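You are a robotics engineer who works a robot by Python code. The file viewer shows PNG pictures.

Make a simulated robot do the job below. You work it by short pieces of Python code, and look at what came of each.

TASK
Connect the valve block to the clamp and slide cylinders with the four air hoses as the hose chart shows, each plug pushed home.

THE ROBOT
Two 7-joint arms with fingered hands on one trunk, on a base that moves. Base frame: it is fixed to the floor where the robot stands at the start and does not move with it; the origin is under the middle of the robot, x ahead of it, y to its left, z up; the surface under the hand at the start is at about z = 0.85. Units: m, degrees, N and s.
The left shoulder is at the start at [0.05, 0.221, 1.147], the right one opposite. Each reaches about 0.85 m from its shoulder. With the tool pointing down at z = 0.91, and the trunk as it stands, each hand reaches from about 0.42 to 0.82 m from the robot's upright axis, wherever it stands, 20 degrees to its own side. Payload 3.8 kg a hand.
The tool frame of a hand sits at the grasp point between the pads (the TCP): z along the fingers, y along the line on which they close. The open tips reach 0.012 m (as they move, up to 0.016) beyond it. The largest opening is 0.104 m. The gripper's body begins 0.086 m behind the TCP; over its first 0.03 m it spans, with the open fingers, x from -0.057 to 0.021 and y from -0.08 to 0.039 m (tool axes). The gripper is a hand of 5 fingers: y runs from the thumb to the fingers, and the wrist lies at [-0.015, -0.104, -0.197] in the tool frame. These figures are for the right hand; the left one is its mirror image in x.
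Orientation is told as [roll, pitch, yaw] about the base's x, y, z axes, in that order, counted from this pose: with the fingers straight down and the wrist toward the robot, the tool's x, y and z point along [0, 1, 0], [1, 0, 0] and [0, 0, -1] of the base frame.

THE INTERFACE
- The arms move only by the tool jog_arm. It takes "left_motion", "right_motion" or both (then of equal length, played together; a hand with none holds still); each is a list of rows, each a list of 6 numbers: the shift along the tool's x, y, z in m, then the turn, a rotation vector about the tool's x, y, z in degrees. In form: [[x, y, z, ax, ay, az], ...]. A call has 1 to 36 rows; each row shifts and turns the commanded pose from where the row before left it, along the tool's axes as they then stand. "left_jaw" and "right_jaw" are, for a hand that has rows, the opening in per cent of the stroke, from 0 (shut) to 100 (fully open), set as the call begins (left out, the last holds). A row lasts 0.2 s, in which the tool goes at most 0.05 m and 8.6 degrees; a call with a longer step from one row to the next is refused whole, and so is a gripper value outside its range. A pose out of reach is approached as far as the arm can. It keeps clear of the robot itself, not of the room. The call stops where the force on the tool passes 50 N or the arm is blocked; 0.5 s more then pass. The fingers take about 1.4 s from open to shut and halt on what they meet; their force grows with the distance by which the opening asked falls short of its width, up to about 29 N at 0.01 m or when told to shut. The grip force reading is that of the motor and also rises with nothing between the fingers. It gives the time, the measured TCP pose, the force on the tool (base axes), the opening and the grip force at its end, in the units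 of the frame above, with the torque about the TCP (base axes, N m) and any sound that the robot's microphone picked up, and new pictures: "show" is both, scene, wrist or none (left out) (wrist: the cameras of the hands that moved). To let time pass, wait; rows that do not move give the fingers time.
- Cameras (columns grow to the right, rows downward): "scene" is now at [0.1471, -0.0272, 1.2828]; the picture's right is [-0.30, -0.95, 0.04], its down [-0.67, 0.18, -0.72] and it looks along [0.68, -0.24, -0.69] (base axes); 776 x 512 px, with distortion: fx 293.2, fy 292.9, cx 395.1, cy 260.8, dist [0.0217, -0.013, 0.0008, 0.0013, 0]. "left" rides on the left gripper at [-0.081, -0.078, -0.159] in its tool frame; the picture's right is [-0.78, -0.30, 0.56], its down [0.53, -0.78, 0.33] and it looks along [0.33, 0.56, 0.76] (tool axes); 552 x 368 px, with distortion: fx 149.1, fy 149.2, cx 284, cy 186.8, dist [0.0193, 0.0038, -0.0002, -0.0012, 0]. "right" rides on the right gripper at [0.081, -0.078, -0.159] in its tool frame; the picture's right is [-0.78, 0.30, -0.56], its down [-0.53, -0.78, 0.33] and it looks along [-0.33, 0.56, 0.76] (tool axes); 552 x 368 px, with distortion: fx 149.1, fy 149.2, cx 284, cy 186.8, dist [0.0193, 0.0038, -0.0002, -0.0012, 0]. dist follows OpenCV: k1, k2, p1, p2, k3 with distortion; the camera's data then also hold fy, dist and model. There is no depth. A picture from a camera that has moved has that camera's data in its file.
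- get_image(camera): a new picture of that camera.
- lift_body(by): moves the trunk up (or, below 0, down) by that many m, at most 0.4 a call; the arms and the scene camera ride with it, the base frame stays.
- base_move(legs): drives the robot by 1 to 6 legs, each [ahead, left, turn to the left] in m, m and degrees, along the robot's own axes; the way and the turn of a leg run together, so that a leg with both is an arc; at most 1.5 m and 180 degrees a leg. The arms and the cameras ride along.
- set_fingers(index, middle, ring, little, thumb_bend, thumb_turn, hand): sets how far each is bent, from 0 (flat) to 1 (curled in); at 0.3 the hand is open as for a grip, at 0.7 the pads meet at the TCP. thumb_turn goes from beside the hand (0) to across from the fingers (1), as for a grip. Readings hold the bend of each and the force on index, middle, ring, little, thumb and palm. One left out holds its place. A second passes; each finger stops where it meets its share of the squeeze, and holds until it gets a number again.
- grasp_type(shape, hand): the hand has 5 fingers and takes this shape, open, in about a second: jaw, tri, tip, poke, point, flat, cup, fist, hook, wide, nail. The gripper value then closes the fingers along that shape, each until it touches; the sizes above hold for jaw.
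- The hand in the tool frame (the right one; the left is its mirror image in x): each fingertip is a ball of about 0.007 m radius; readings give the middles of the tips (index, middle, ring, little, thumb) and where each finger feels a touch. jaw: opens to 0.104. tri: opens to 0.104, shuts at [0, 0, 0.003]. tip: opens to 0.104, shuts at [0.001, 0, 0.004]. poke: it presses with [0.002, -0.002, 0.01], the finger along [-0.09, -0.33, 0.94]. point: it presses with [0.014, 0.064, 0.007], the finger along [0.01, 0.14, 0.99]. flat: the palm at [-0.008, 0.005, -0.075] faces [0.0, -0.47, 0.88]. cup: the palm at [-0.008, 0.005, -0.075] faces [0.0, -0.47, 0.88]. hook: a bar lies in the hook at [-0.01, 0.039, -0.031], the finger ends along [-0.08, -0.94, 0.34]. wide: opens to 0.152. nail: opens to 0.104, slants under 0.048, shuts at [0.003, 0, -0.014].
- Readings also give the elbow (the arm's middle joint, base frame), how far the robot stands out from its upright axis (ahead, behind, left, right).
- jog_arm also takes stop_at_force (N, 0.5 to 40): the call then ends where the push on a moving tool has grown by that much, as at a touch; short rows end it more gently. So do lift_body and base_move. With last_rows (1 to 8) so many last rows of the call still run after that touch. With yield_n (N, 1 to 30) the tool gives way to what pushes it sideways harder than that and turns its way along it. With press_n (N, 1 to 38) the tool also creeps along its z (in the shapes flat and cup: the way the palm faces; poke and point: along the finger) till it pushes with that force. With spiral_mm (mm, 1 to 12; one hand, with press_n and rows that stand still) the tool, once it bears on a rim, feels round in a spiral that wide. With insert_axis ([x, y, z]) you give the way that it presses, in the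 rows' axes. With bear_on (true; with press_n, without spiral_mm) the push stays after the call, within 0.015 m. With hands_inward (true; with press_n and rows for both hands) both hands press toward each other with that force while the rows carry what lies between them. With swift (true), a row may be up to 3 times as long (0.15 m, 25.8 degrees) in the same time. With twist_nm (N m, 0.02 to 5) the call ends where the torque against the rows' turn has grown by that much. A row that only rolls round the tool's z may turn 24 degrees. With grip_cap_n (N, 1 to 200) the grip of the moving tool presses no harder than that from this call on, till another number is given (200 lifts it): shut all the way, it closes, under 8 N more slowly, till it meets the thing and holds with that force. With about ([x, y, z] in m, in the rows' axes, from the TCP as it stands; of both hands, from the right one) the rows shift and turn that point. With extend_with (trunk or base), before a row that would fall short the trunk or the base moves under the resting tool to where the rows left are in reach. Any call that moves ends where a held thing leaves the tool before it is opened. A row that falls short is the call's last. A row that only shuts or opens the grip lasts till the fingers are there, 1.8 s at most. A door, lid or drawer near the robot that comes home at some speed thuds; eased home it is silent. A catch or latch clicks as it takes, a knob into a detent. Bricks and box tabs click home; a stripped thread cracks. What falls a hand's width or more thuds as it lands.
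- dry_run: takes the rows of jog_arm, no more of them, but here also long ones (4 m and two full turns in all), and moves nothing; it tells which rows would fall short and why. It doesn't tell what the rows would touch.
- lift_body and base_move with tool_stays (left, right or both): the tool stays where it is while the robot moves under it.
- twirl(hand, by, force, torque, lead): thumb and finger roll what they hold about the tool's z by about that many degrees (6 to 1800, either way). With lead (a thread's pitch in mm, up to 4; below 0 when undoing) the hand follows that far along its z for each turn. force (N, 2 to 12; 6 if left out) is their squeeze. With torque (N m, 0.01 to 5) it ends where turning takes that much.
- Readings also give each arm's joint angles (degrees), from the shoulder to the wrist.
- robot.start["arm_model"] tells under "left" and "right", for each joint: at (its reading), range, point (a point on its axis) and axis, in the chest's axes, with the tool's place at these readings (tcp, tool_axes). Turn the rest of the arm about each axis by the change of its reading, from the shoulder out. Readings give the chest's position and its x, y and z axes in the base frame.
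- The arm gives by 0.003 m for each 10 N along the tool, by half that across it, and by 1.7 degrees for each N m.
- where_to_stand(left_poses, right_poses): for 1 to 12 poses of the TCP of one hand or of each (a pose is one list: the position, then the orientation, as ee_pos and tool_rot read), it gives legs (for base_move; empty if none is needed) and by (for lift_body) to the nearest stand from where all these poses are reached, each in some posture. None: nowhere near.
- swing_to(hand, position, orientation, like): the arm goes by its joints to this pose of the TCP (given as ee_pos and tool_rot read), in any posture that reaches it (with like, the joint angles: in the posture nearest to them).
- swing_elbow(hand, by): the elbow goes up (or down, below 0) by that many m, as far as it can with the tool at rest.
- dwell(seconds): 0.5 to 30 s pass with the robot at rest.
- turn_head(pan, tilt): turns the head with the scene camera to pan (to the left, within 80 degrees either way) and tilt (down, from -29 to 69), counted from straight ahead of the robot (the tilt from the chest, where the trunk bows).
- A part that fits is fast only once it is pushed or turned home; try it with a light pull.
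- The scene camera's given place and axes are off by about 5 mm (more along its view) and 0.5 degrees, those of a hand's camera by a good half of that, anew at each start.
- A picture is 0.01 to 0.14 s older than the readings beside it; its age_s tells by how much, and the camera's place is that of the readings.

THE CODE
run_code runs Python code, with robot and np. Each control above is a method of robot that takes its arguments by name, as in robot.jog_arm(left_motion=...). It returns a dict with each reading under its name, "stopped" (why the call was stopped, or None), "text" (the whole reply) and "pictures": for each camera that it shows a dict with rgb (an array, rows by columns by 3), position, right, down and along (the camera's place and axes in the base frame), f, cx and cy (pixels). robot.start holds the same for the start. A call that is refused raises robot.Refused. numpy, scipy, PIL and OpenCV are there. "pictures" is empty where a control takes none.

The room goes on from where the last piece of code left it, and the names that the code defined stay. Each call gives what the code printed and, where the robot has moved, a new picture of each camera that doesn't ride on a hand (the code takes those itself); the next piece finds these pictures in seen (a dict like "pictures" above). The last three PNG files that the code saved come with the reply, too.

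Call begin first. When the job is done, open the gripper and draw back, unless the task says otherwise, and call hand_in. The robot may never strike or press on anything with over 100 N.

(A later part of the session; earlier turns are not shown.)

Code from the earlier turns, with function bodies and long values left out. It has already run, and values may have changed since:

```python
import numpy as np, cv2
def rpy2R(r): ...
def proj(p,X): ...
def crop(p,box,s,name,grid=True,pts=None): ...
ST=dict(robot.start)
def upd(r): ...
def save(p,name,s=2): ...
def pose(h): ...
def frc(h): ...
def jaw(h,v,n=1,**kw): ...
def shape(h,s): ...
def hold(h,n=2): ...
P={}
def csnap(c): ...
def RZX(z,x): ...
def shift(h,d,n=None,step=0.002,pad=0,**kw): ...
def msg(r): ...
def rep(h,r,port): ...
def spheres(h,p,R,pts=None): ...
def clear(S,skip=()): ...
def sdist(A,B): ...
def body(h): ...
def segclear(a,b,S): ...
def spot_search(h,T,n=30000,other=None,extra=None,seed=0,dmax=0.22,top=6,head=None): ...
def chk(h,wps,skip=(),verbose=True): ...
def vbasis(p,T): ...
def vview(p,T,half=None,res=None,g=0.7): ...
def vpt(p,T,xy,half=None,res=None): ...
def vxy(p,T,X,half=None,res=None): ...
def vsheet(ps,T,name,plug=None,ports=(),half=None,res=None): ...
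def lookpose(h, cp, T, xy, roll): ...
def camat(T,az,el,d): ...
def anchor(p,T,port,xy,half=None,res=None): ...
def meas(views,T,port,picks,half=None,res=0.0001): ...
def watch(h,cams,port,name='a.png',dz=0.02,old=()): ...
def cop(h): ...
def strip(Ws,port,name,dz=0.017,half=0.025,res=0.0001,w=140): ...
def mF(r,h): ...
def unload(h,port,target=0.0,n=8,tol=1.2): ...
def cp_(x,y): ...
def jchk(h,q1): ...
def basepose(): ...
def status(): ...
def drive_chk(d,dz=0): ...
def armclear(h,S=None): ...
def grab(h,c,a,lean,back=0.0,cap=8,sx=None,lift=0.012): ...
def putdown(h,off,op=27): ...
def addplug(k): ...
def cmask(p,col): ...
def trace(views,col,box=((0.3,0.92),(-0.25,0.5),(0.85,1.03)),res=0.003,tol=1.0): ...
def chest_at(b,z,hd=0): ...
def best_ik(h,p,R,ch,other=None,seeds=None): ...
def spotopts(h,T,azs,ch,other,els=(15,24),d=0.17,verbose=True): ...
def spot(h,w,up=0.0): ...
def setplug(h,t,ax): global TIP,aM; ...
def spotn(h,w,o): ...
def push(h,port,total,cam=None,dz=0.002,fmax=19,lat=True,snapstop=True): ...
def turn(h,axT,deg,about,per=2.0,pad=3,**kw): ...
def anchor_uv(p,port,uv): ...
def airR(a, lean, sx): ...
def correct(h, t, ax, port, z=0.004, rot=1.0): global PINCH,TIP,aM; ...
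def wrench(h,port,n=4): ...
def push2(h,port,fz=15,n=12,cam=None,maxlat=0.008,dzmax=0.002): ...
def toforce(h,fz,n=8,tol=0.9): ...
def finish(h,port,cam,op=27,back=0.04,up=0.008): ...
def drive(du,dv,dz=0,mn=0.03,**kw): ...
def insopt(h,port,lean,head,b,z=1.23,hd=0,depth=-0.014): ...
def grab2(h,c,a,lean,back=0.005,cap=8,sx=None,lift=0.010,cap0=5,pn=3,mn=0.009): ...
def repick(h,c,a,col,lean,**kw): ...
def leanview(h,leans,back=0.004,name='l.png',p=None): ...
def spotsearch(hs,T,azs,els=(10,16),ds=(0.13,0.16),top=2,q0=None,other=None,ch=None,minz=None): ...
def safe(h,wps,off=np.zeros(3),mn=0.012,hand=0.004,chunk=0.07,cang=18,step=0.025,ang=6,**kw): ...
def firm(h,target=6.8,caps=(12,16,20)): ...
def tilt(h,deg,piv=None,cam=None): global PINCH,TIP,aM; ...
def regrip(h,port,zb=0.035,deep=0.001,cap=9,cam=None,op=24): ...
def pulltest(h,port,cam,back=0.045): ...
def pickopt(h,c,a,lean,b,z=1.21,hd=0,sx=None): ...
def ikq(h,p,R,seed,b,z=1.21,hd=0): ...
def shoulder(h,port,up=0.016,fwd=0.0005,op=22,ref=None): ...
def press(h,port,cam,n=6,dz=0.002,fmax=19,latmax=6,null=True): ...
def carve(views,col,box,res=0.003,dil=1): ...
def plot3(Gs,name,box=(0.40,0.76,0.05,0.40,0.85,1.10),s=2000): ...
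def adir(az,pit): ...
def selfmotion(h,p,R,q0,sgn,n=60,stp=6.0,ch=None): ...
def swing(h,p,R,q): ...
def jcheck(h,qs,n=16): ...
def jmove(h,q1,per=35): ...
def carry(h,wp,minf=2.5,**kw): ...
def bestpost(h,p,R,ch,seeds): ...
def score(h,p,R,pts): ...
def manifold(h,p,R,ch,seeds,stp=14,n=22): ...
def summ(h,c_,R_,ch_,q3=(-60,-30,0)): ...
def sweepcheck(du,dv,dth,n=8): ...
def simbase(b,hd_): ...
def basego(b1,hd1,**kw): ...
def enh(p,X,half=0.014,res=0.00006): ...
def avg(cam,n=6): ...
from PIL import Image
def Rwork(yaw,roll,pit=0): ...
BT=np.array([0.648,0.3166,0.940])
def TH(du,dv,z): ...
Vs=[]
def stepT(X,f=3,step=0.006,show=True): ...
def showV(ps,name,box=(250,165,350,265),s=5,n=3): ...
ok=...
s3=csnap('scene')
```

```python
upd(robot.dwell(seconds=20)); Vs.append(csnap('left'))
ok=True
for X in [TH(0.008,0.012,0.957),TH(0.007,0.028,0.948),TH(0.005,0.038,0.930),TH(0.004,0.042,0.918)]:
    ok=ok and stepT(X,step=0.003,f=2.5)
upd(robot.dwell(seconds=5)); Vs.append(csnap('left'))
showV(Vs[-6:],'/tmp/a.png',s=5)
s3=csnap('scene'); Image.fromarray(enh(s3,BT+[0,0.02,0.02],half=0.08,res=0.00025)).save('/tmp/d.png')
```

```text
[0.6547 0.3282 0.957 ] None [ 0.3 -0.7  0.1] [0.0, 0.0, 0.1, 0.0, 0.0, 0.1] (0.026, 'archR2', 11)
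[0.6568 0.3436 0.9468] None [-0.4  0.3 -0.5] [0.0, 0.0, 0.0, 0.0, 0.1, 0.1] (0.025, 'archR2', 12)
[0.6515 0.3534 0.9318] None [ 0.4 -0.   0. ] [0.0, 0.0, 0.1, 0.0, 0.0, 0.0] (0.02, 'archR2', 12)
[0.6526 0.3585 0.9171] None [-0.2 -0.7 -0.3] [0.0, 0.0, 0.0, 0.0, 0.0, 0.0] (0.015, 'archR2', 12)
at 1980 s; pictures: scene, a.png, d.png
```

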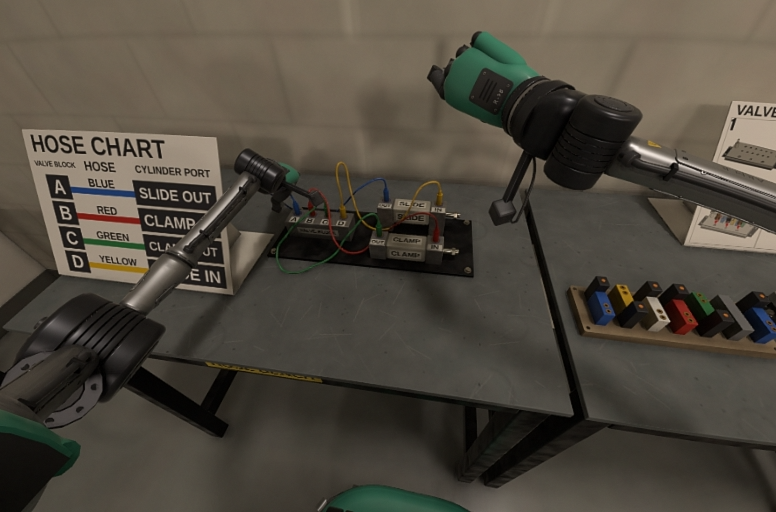

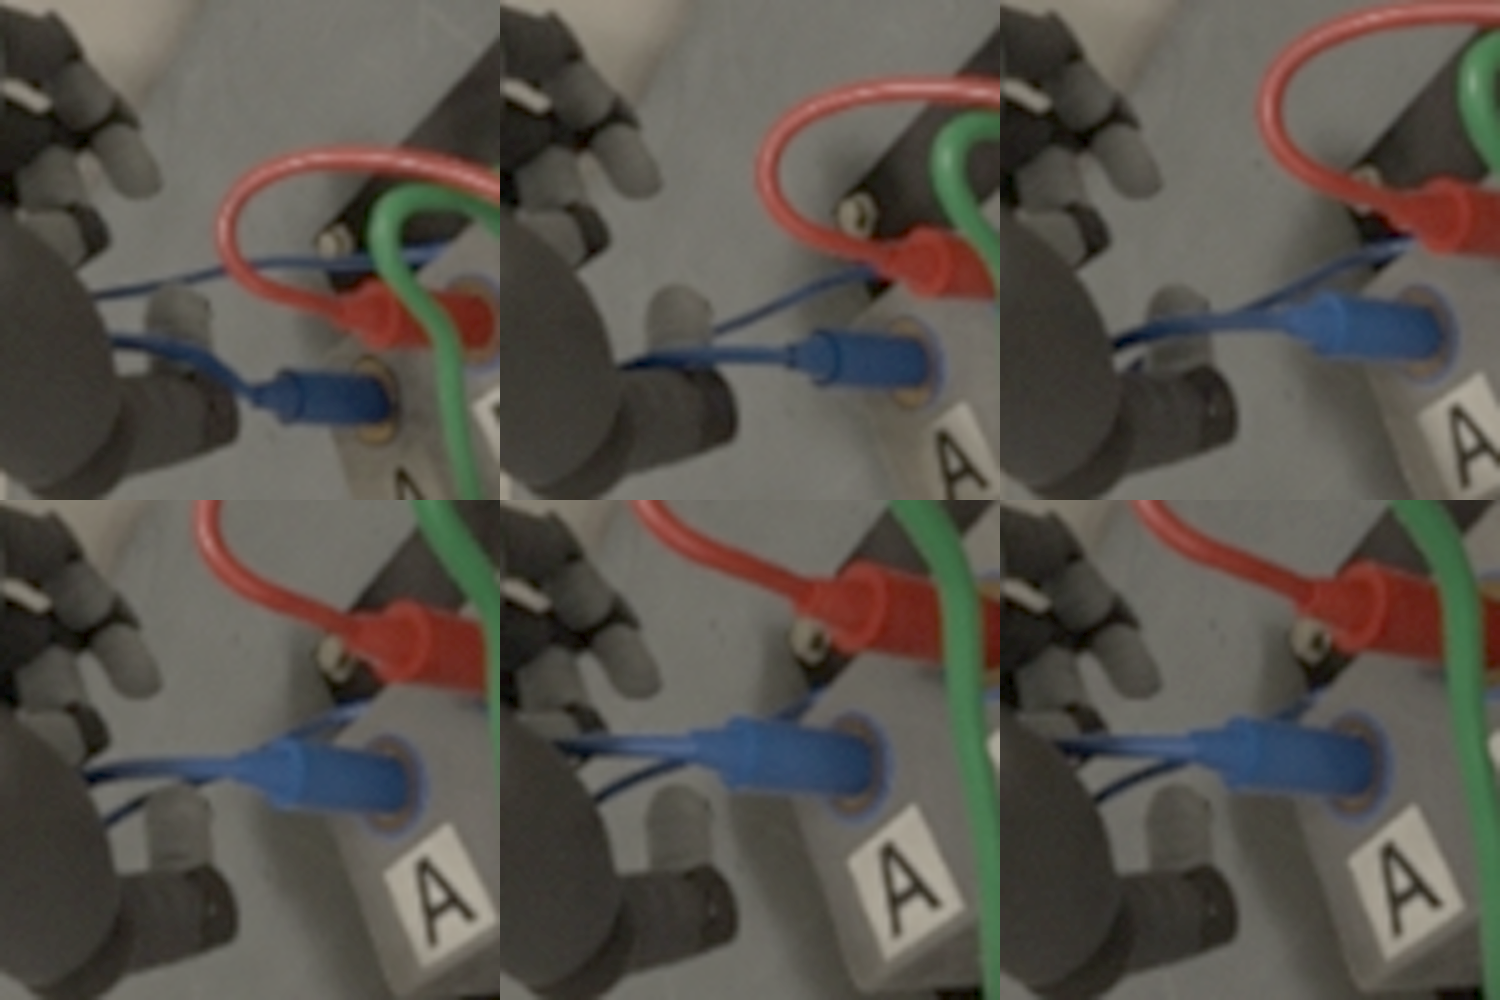

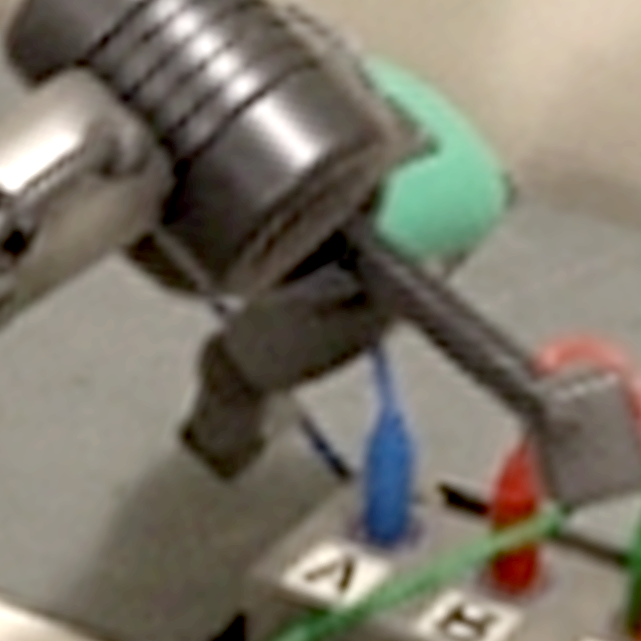

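```python
ok=True
for X in [TH(-0.008,0.041,0.935),TH(-0.020,0.039,0.950),TH(-0.024,0.036,0.975),TH(-0.024,0.030,1.02)]:
    ok=ok and stepT(X,step=0.005,f=2.5)
showV(Vs[-4:],'/tmp/a.png',box=(250,150,370,270),s=4,n=4)
save(Vs[-1],'/tmp/b.png',2)
s3=csnap('scene'); Image.fromarray(enh(s3,BT+[0,0.02,0.02],half=0.08,res=0.00025)).save('/tmp/d.png')
```

```text
[0.6402 0.3596 0.9353] None [-0.3 -0.4 -0.6] [0.1, 0.0, 0.1, 0.0, 0.1, 0.1] (0.023, 'chart', 13)
[0.6281 0.3558 0.9508] None [ 0.6  0.5 -0.4] [0.0, 0.0, 0.0, 0.1, 0.0, 0.1] (0.02, 'chart', 13)
[0.6257 0.3526 0.9734] None [-0.3  0.7  0.6] [0.0, 0.1, 0.0, 0.0, 0.0, 0.1] (0.023, 'chart', 13)
[0.6229 0.345  1.0206] None [-0.2  0.3 -0.4] [0.0, 0.0, 0.0, 0.1, 0.0, 0.0] (0.024, 'chart', 12)
at 1988 s; pictures: scene, a.png, b.png, d.png
```

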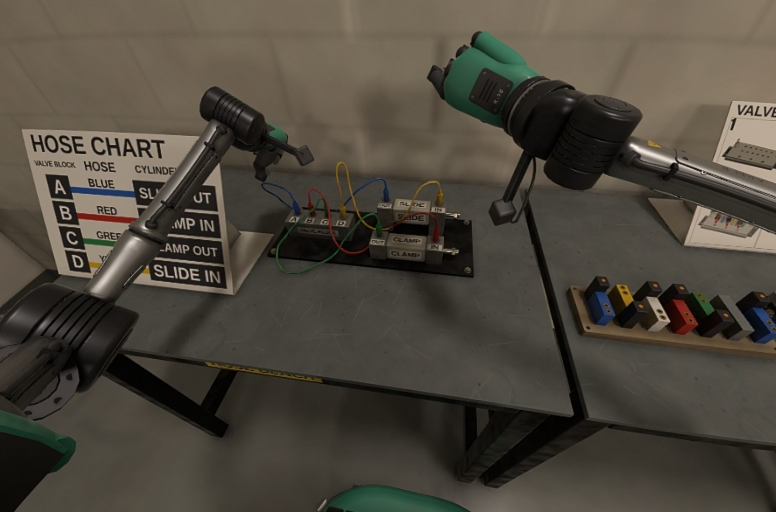

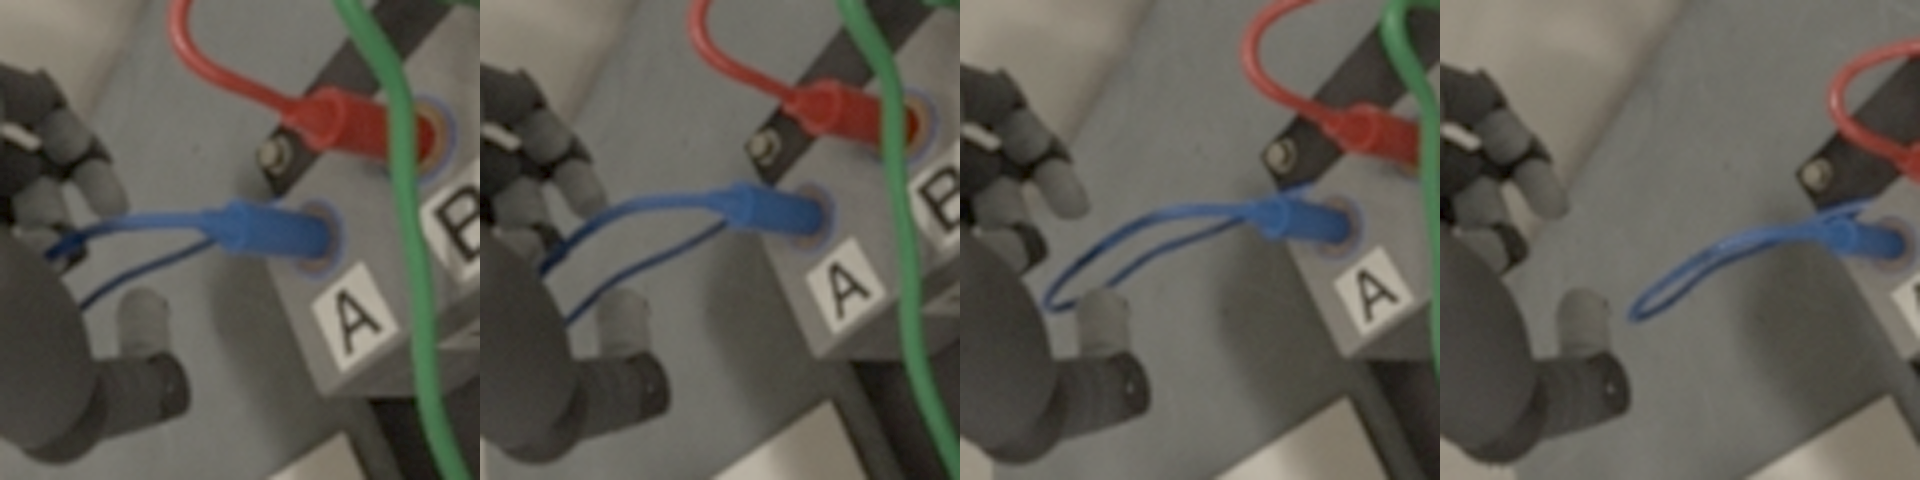

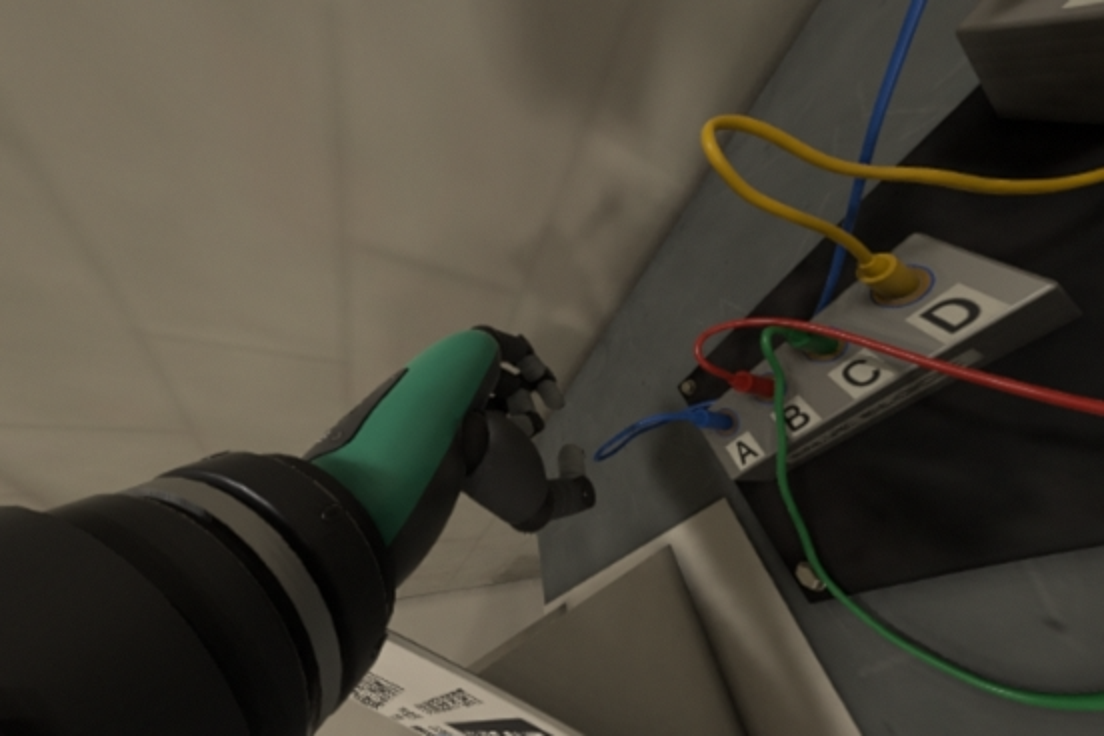

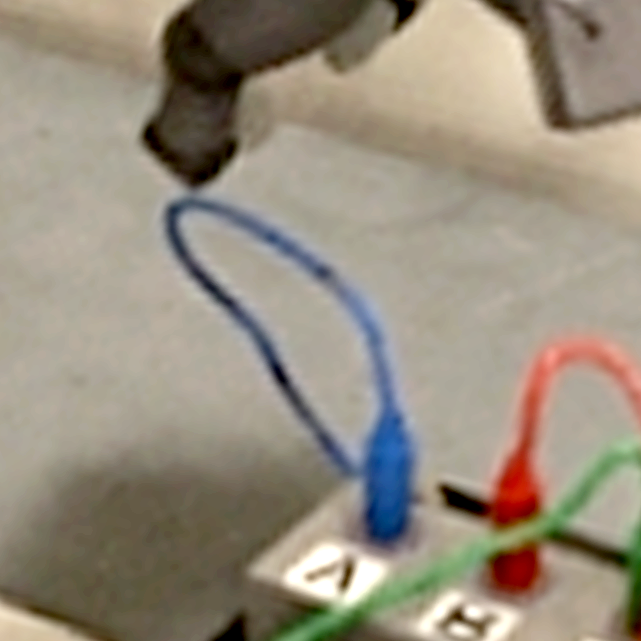

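```python
lA=avg('left',4)
wp=[([0.65,0.30,1.09],rpy2R([25,0,0])),([0.58,0.24,1.13],rpy2R([0,0,20])),([0.52,0.22,1.12],rpy2R([-30,-10,40]))]
c,okr=chk('left',wp)
if c>0.015 and okr: print(safe('left',wp,mn=0.015))
hold('left'); rA=avg('right',4); sA=avg('scene',4)
def seat(p,k,half=0.028,res=0.00016):
    T=P[k]+[0,0,0.02]; im=np.ascontiguousarray(vview(p,T,half,res,g=0.6))
    for z in (0.0,0.028):
        pts=np.array([vxy(p,T,P[k]+[0.0063*np.cos(t),0.0063*np.sin(t),z],half,res) for t in np.linspace(0,2*np.pi,14)]).reshape(-1,2)
        for q in pts: cv2.circle(im,(int(q[0]),int(q[1])),1,(255,255,255),-1)
    cv2.putText(im,k,(5,20),0,0.7,(255,255,0),2); return im
row1=[seat(Vs[-4],'A'),seat(Vs[-4],'B'),seat(Vs[-2],'C'),seat(Vs[-2],'D')]
row2=[seat(rA,'SO'),seat(rA,'SI'),seat(sA,'CO'),seat(sA,'CI')]
Image.fromarray(np.vstack([np.hstack(row1),np.hstack(row2)])).save('/tmp/a.png')
crop(sA,(245,150,485,290),6,'/tmp/b.png',grid=False)
```

```text
chk [('chart', (0.044, 12)), ('archR2', (0.065, 0)), ('archY2', (0.077, 0))] arm-arm 0.102 ikerr 0.0 q [  33.   19.   -1.  130.    6. -104.   55.] | every row is in reach
left p [0.52   0.2201 1.1201] [-29.9 -10.4  40. ] q [33.7, 21.6, -1.8, 129.9, 8.5, -104.3, 57.2] clr (0.088, 'table', 20) 0.155 ff [0.1, 0.1, 0.0, 0.0, 0.0, 0.0]
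True
at 1994 s; pictures: scene, a.png, b.png
```

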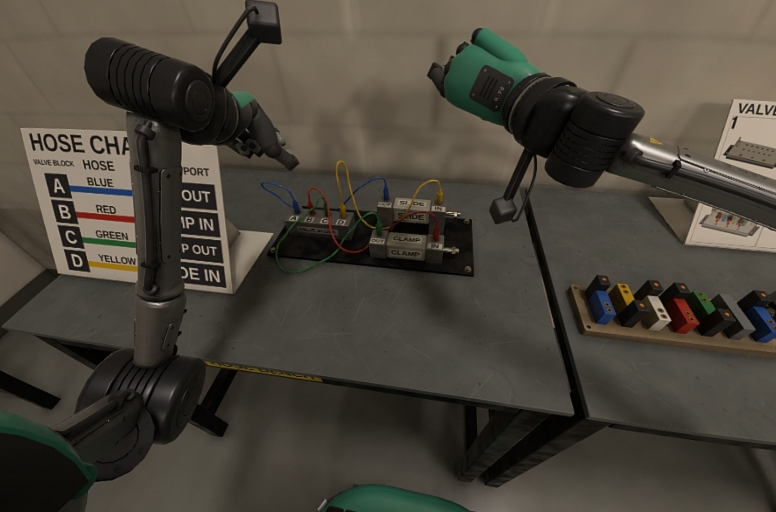

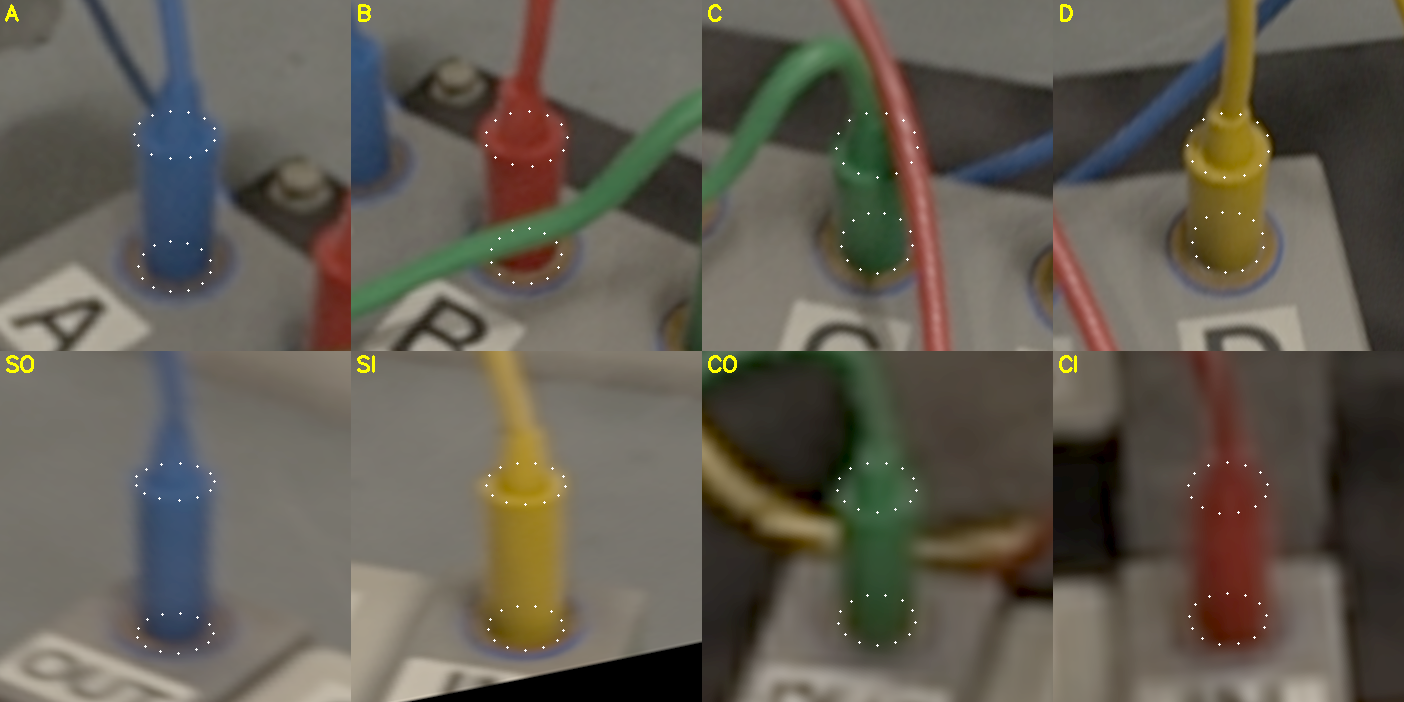

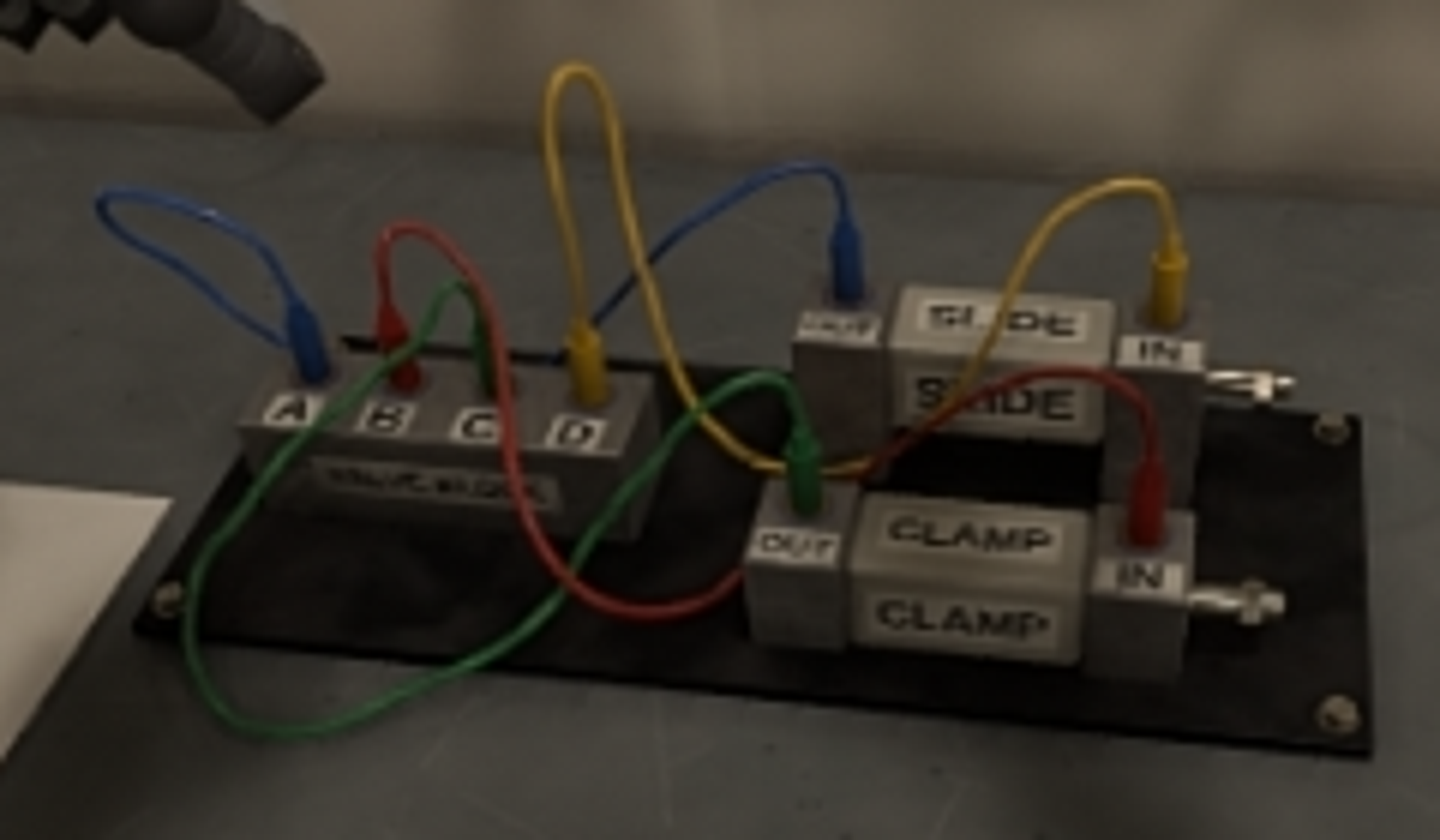

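```python
print(drive(0,0,0.10))
pL,RL=pose('left'); pR,RR=pose('right')
for h_,wp in (('right',[(pR+[-0.07,-0.08,0.0],RR)]),('left',[(pL+[-0.04,0.0,0.0],RL)])):
    c,okr=chk(h_,wp)
    if c>0.04 and okr: print(safe(h_,wp,mn=0.03))
for h_ in ('left','right'):
    r=shape(h_,'jaw'); r=jaw(h_,100,2,grip_cap_n=200); print(h_,r['stopped'],ST[h_+'_finger forces'],np.round(frc(h_),1))
upd(robot.dwell(seconds=5)); status()
sF=avg('scene',4); uv=proj(sF,np.array([0.64,0.15,0.93]))[0]
crop(sF,(uv[0]-125,uv[1]-65,uv[0]+115,uv[1]+65),6,'/tmp/b.png',grid=False); save(sF,'/tmp/a.png',2)
```

```text
None 
base (array([-0.0089, -0.0162]), -2.5) chest [-0.0299 -0.0173  1.3098] [-0.38, 0.076]
left [0.5218 0.2199 1.2173] [-30. -10.  40.] [31.0, 10.2, 1.3, 125.7, -0.6, -102.1, 46.9] [('chart', (0.166, 7)), ('table', (0.174, 20)), ('archY2', (0.196, 0))]
right [ 0.6006 -0.0398  1.3005] [-80. -20.  85.] [63.7, 36.1, -58.8, 108.3, 8.2, -31.3, -9.7] [('other', (0.257, 20)), ('archY', (0.27, 15)), ('archR', (0.284, 15))]
arm-arm 0.154
True
chk [('other', (0.27, 20)), ('archY', (0.282, 3)), ('table', (0.299, 20))] arm-arm 0.171 ikerr 0.0 q [ 56.  58. -52. 128.  11. -29.  -4.] | every row is in reach
right p [ 0.5311 -0.119   1.3006] [-80.1 -19.9  85.3] q [55.6, 57.2, -51.9, 127.1, 11.2, -29.1, -5.1] clr (0.288, 'other', 15) 0.205 ff [0.0, 0.0, 0.1, 0.0, 0.0, 0.0]
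True
chk [('table', (0.171, 20)), ('chart', (0.186, 4)), ('archY2', (0.221, 0))] arm-arm 0.215 ikerr 0.0 q [  27.   10.    3.  134.   -0. -106.   47.] | every row is in reach
left p [0.4813 0.2211 1.2173] [-29.7 -10.3  39.9] q [26.4, 13.5, 1.7, 134.1, 2.2, -105.9, 49.6] clr (0.175, 'table', 20) 0.217 ff [0.0, 0.1, 0.0, 0.0, 0.0, 0.1]
True
left None [0.0, 0.1, 0.1, 0.0, 0.0, 0.0] [-0.6  0.8  0.3]
right None [0.1, 0.1, 0.1, 0.1, 0.0, 0.0] [ 0.7 -0.6  0. ]
base (array([-0.0089, -0.0162]), -2.5) chest [-0.0299 -0.0173  1.3098] [-0.38, 0.076]
left [0.4825 0.2208 1.2162] [-30. -10.  40.] [26.5, 13.4, 1.7, 134.0, 2.2, -106.0, 49.6] [('table', (0.174, 20)), ('chart', (0.185, 4)), ('archY2', (0.219, 0))]
right [ 0.5317 -0.1202  1.3006] [-80. -20.  85.] [55.6, 57.2, -51.8, 127.1, 11.2, -29.1, -5.1] [('other', (0.288, 15)), ('archY', (0.306, 0)), ('table', (0.325, 20))]
arm-arm 0.216
at 2007 s; pictures: scene, b.png, a.png
```

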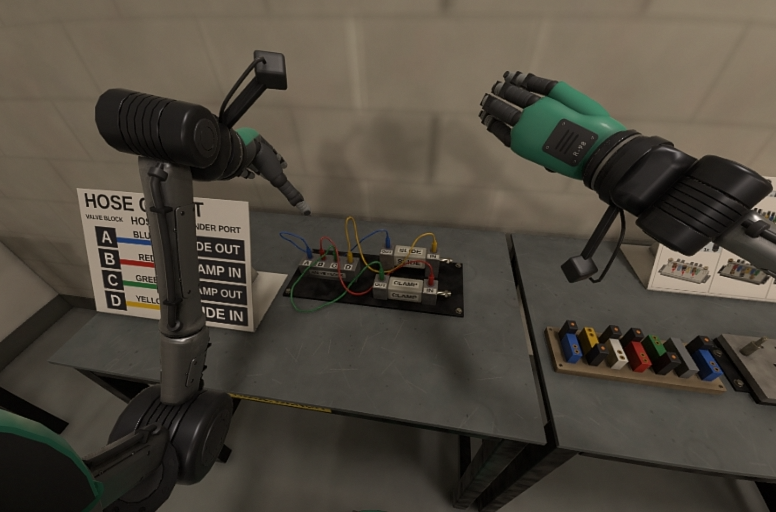

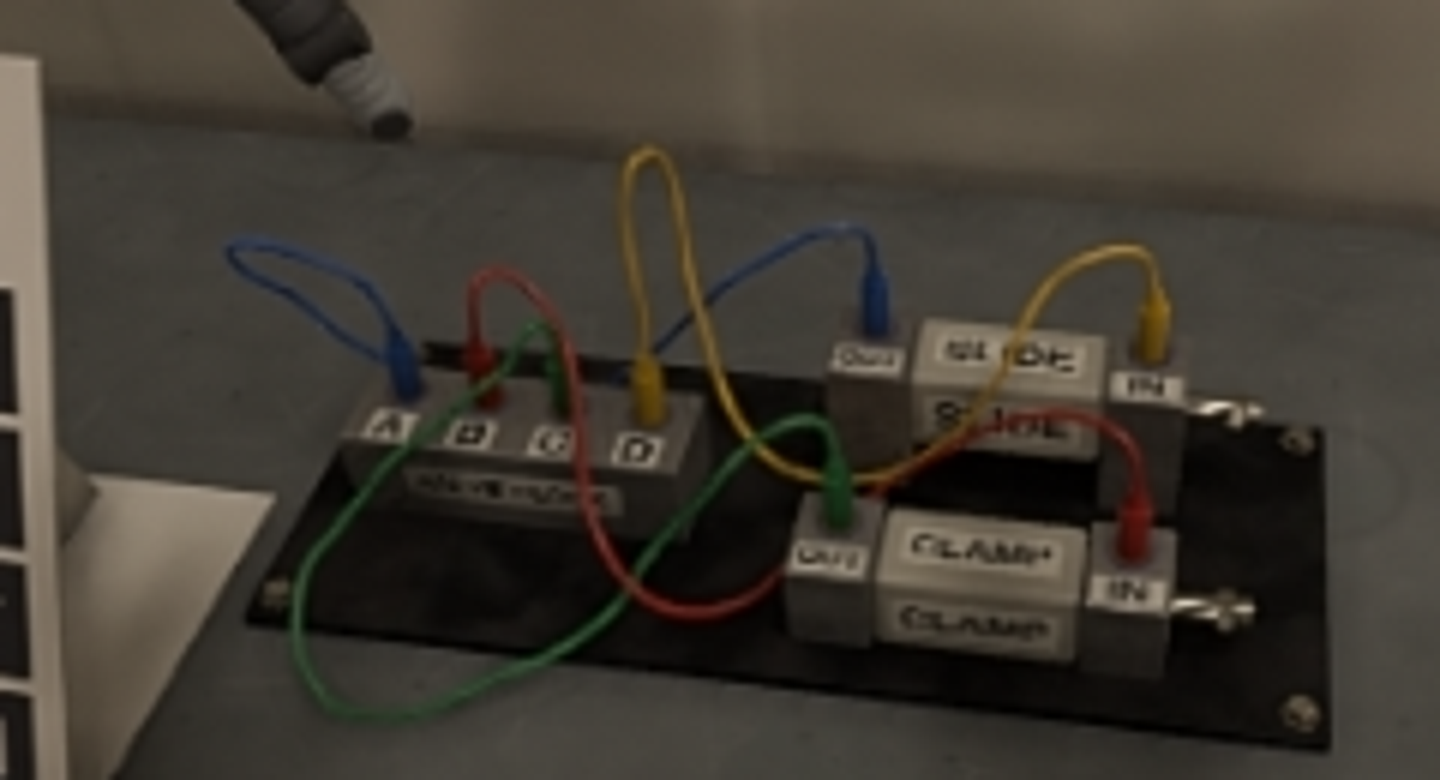

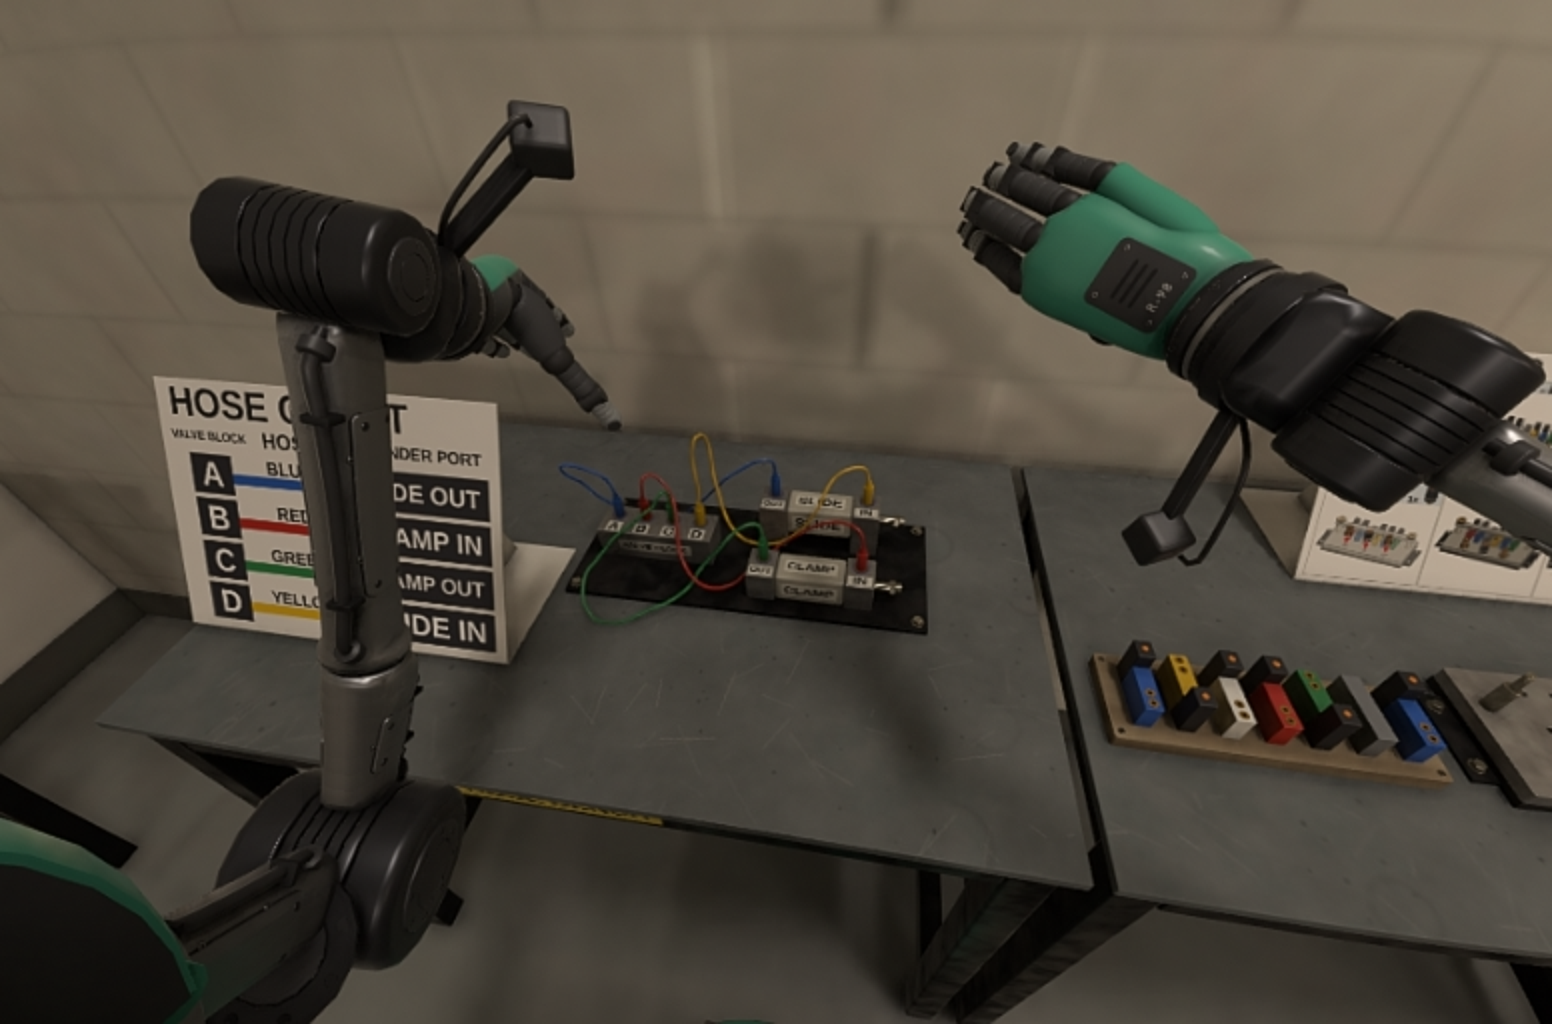

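Request:
hand_in()

```text
Handed in.
```

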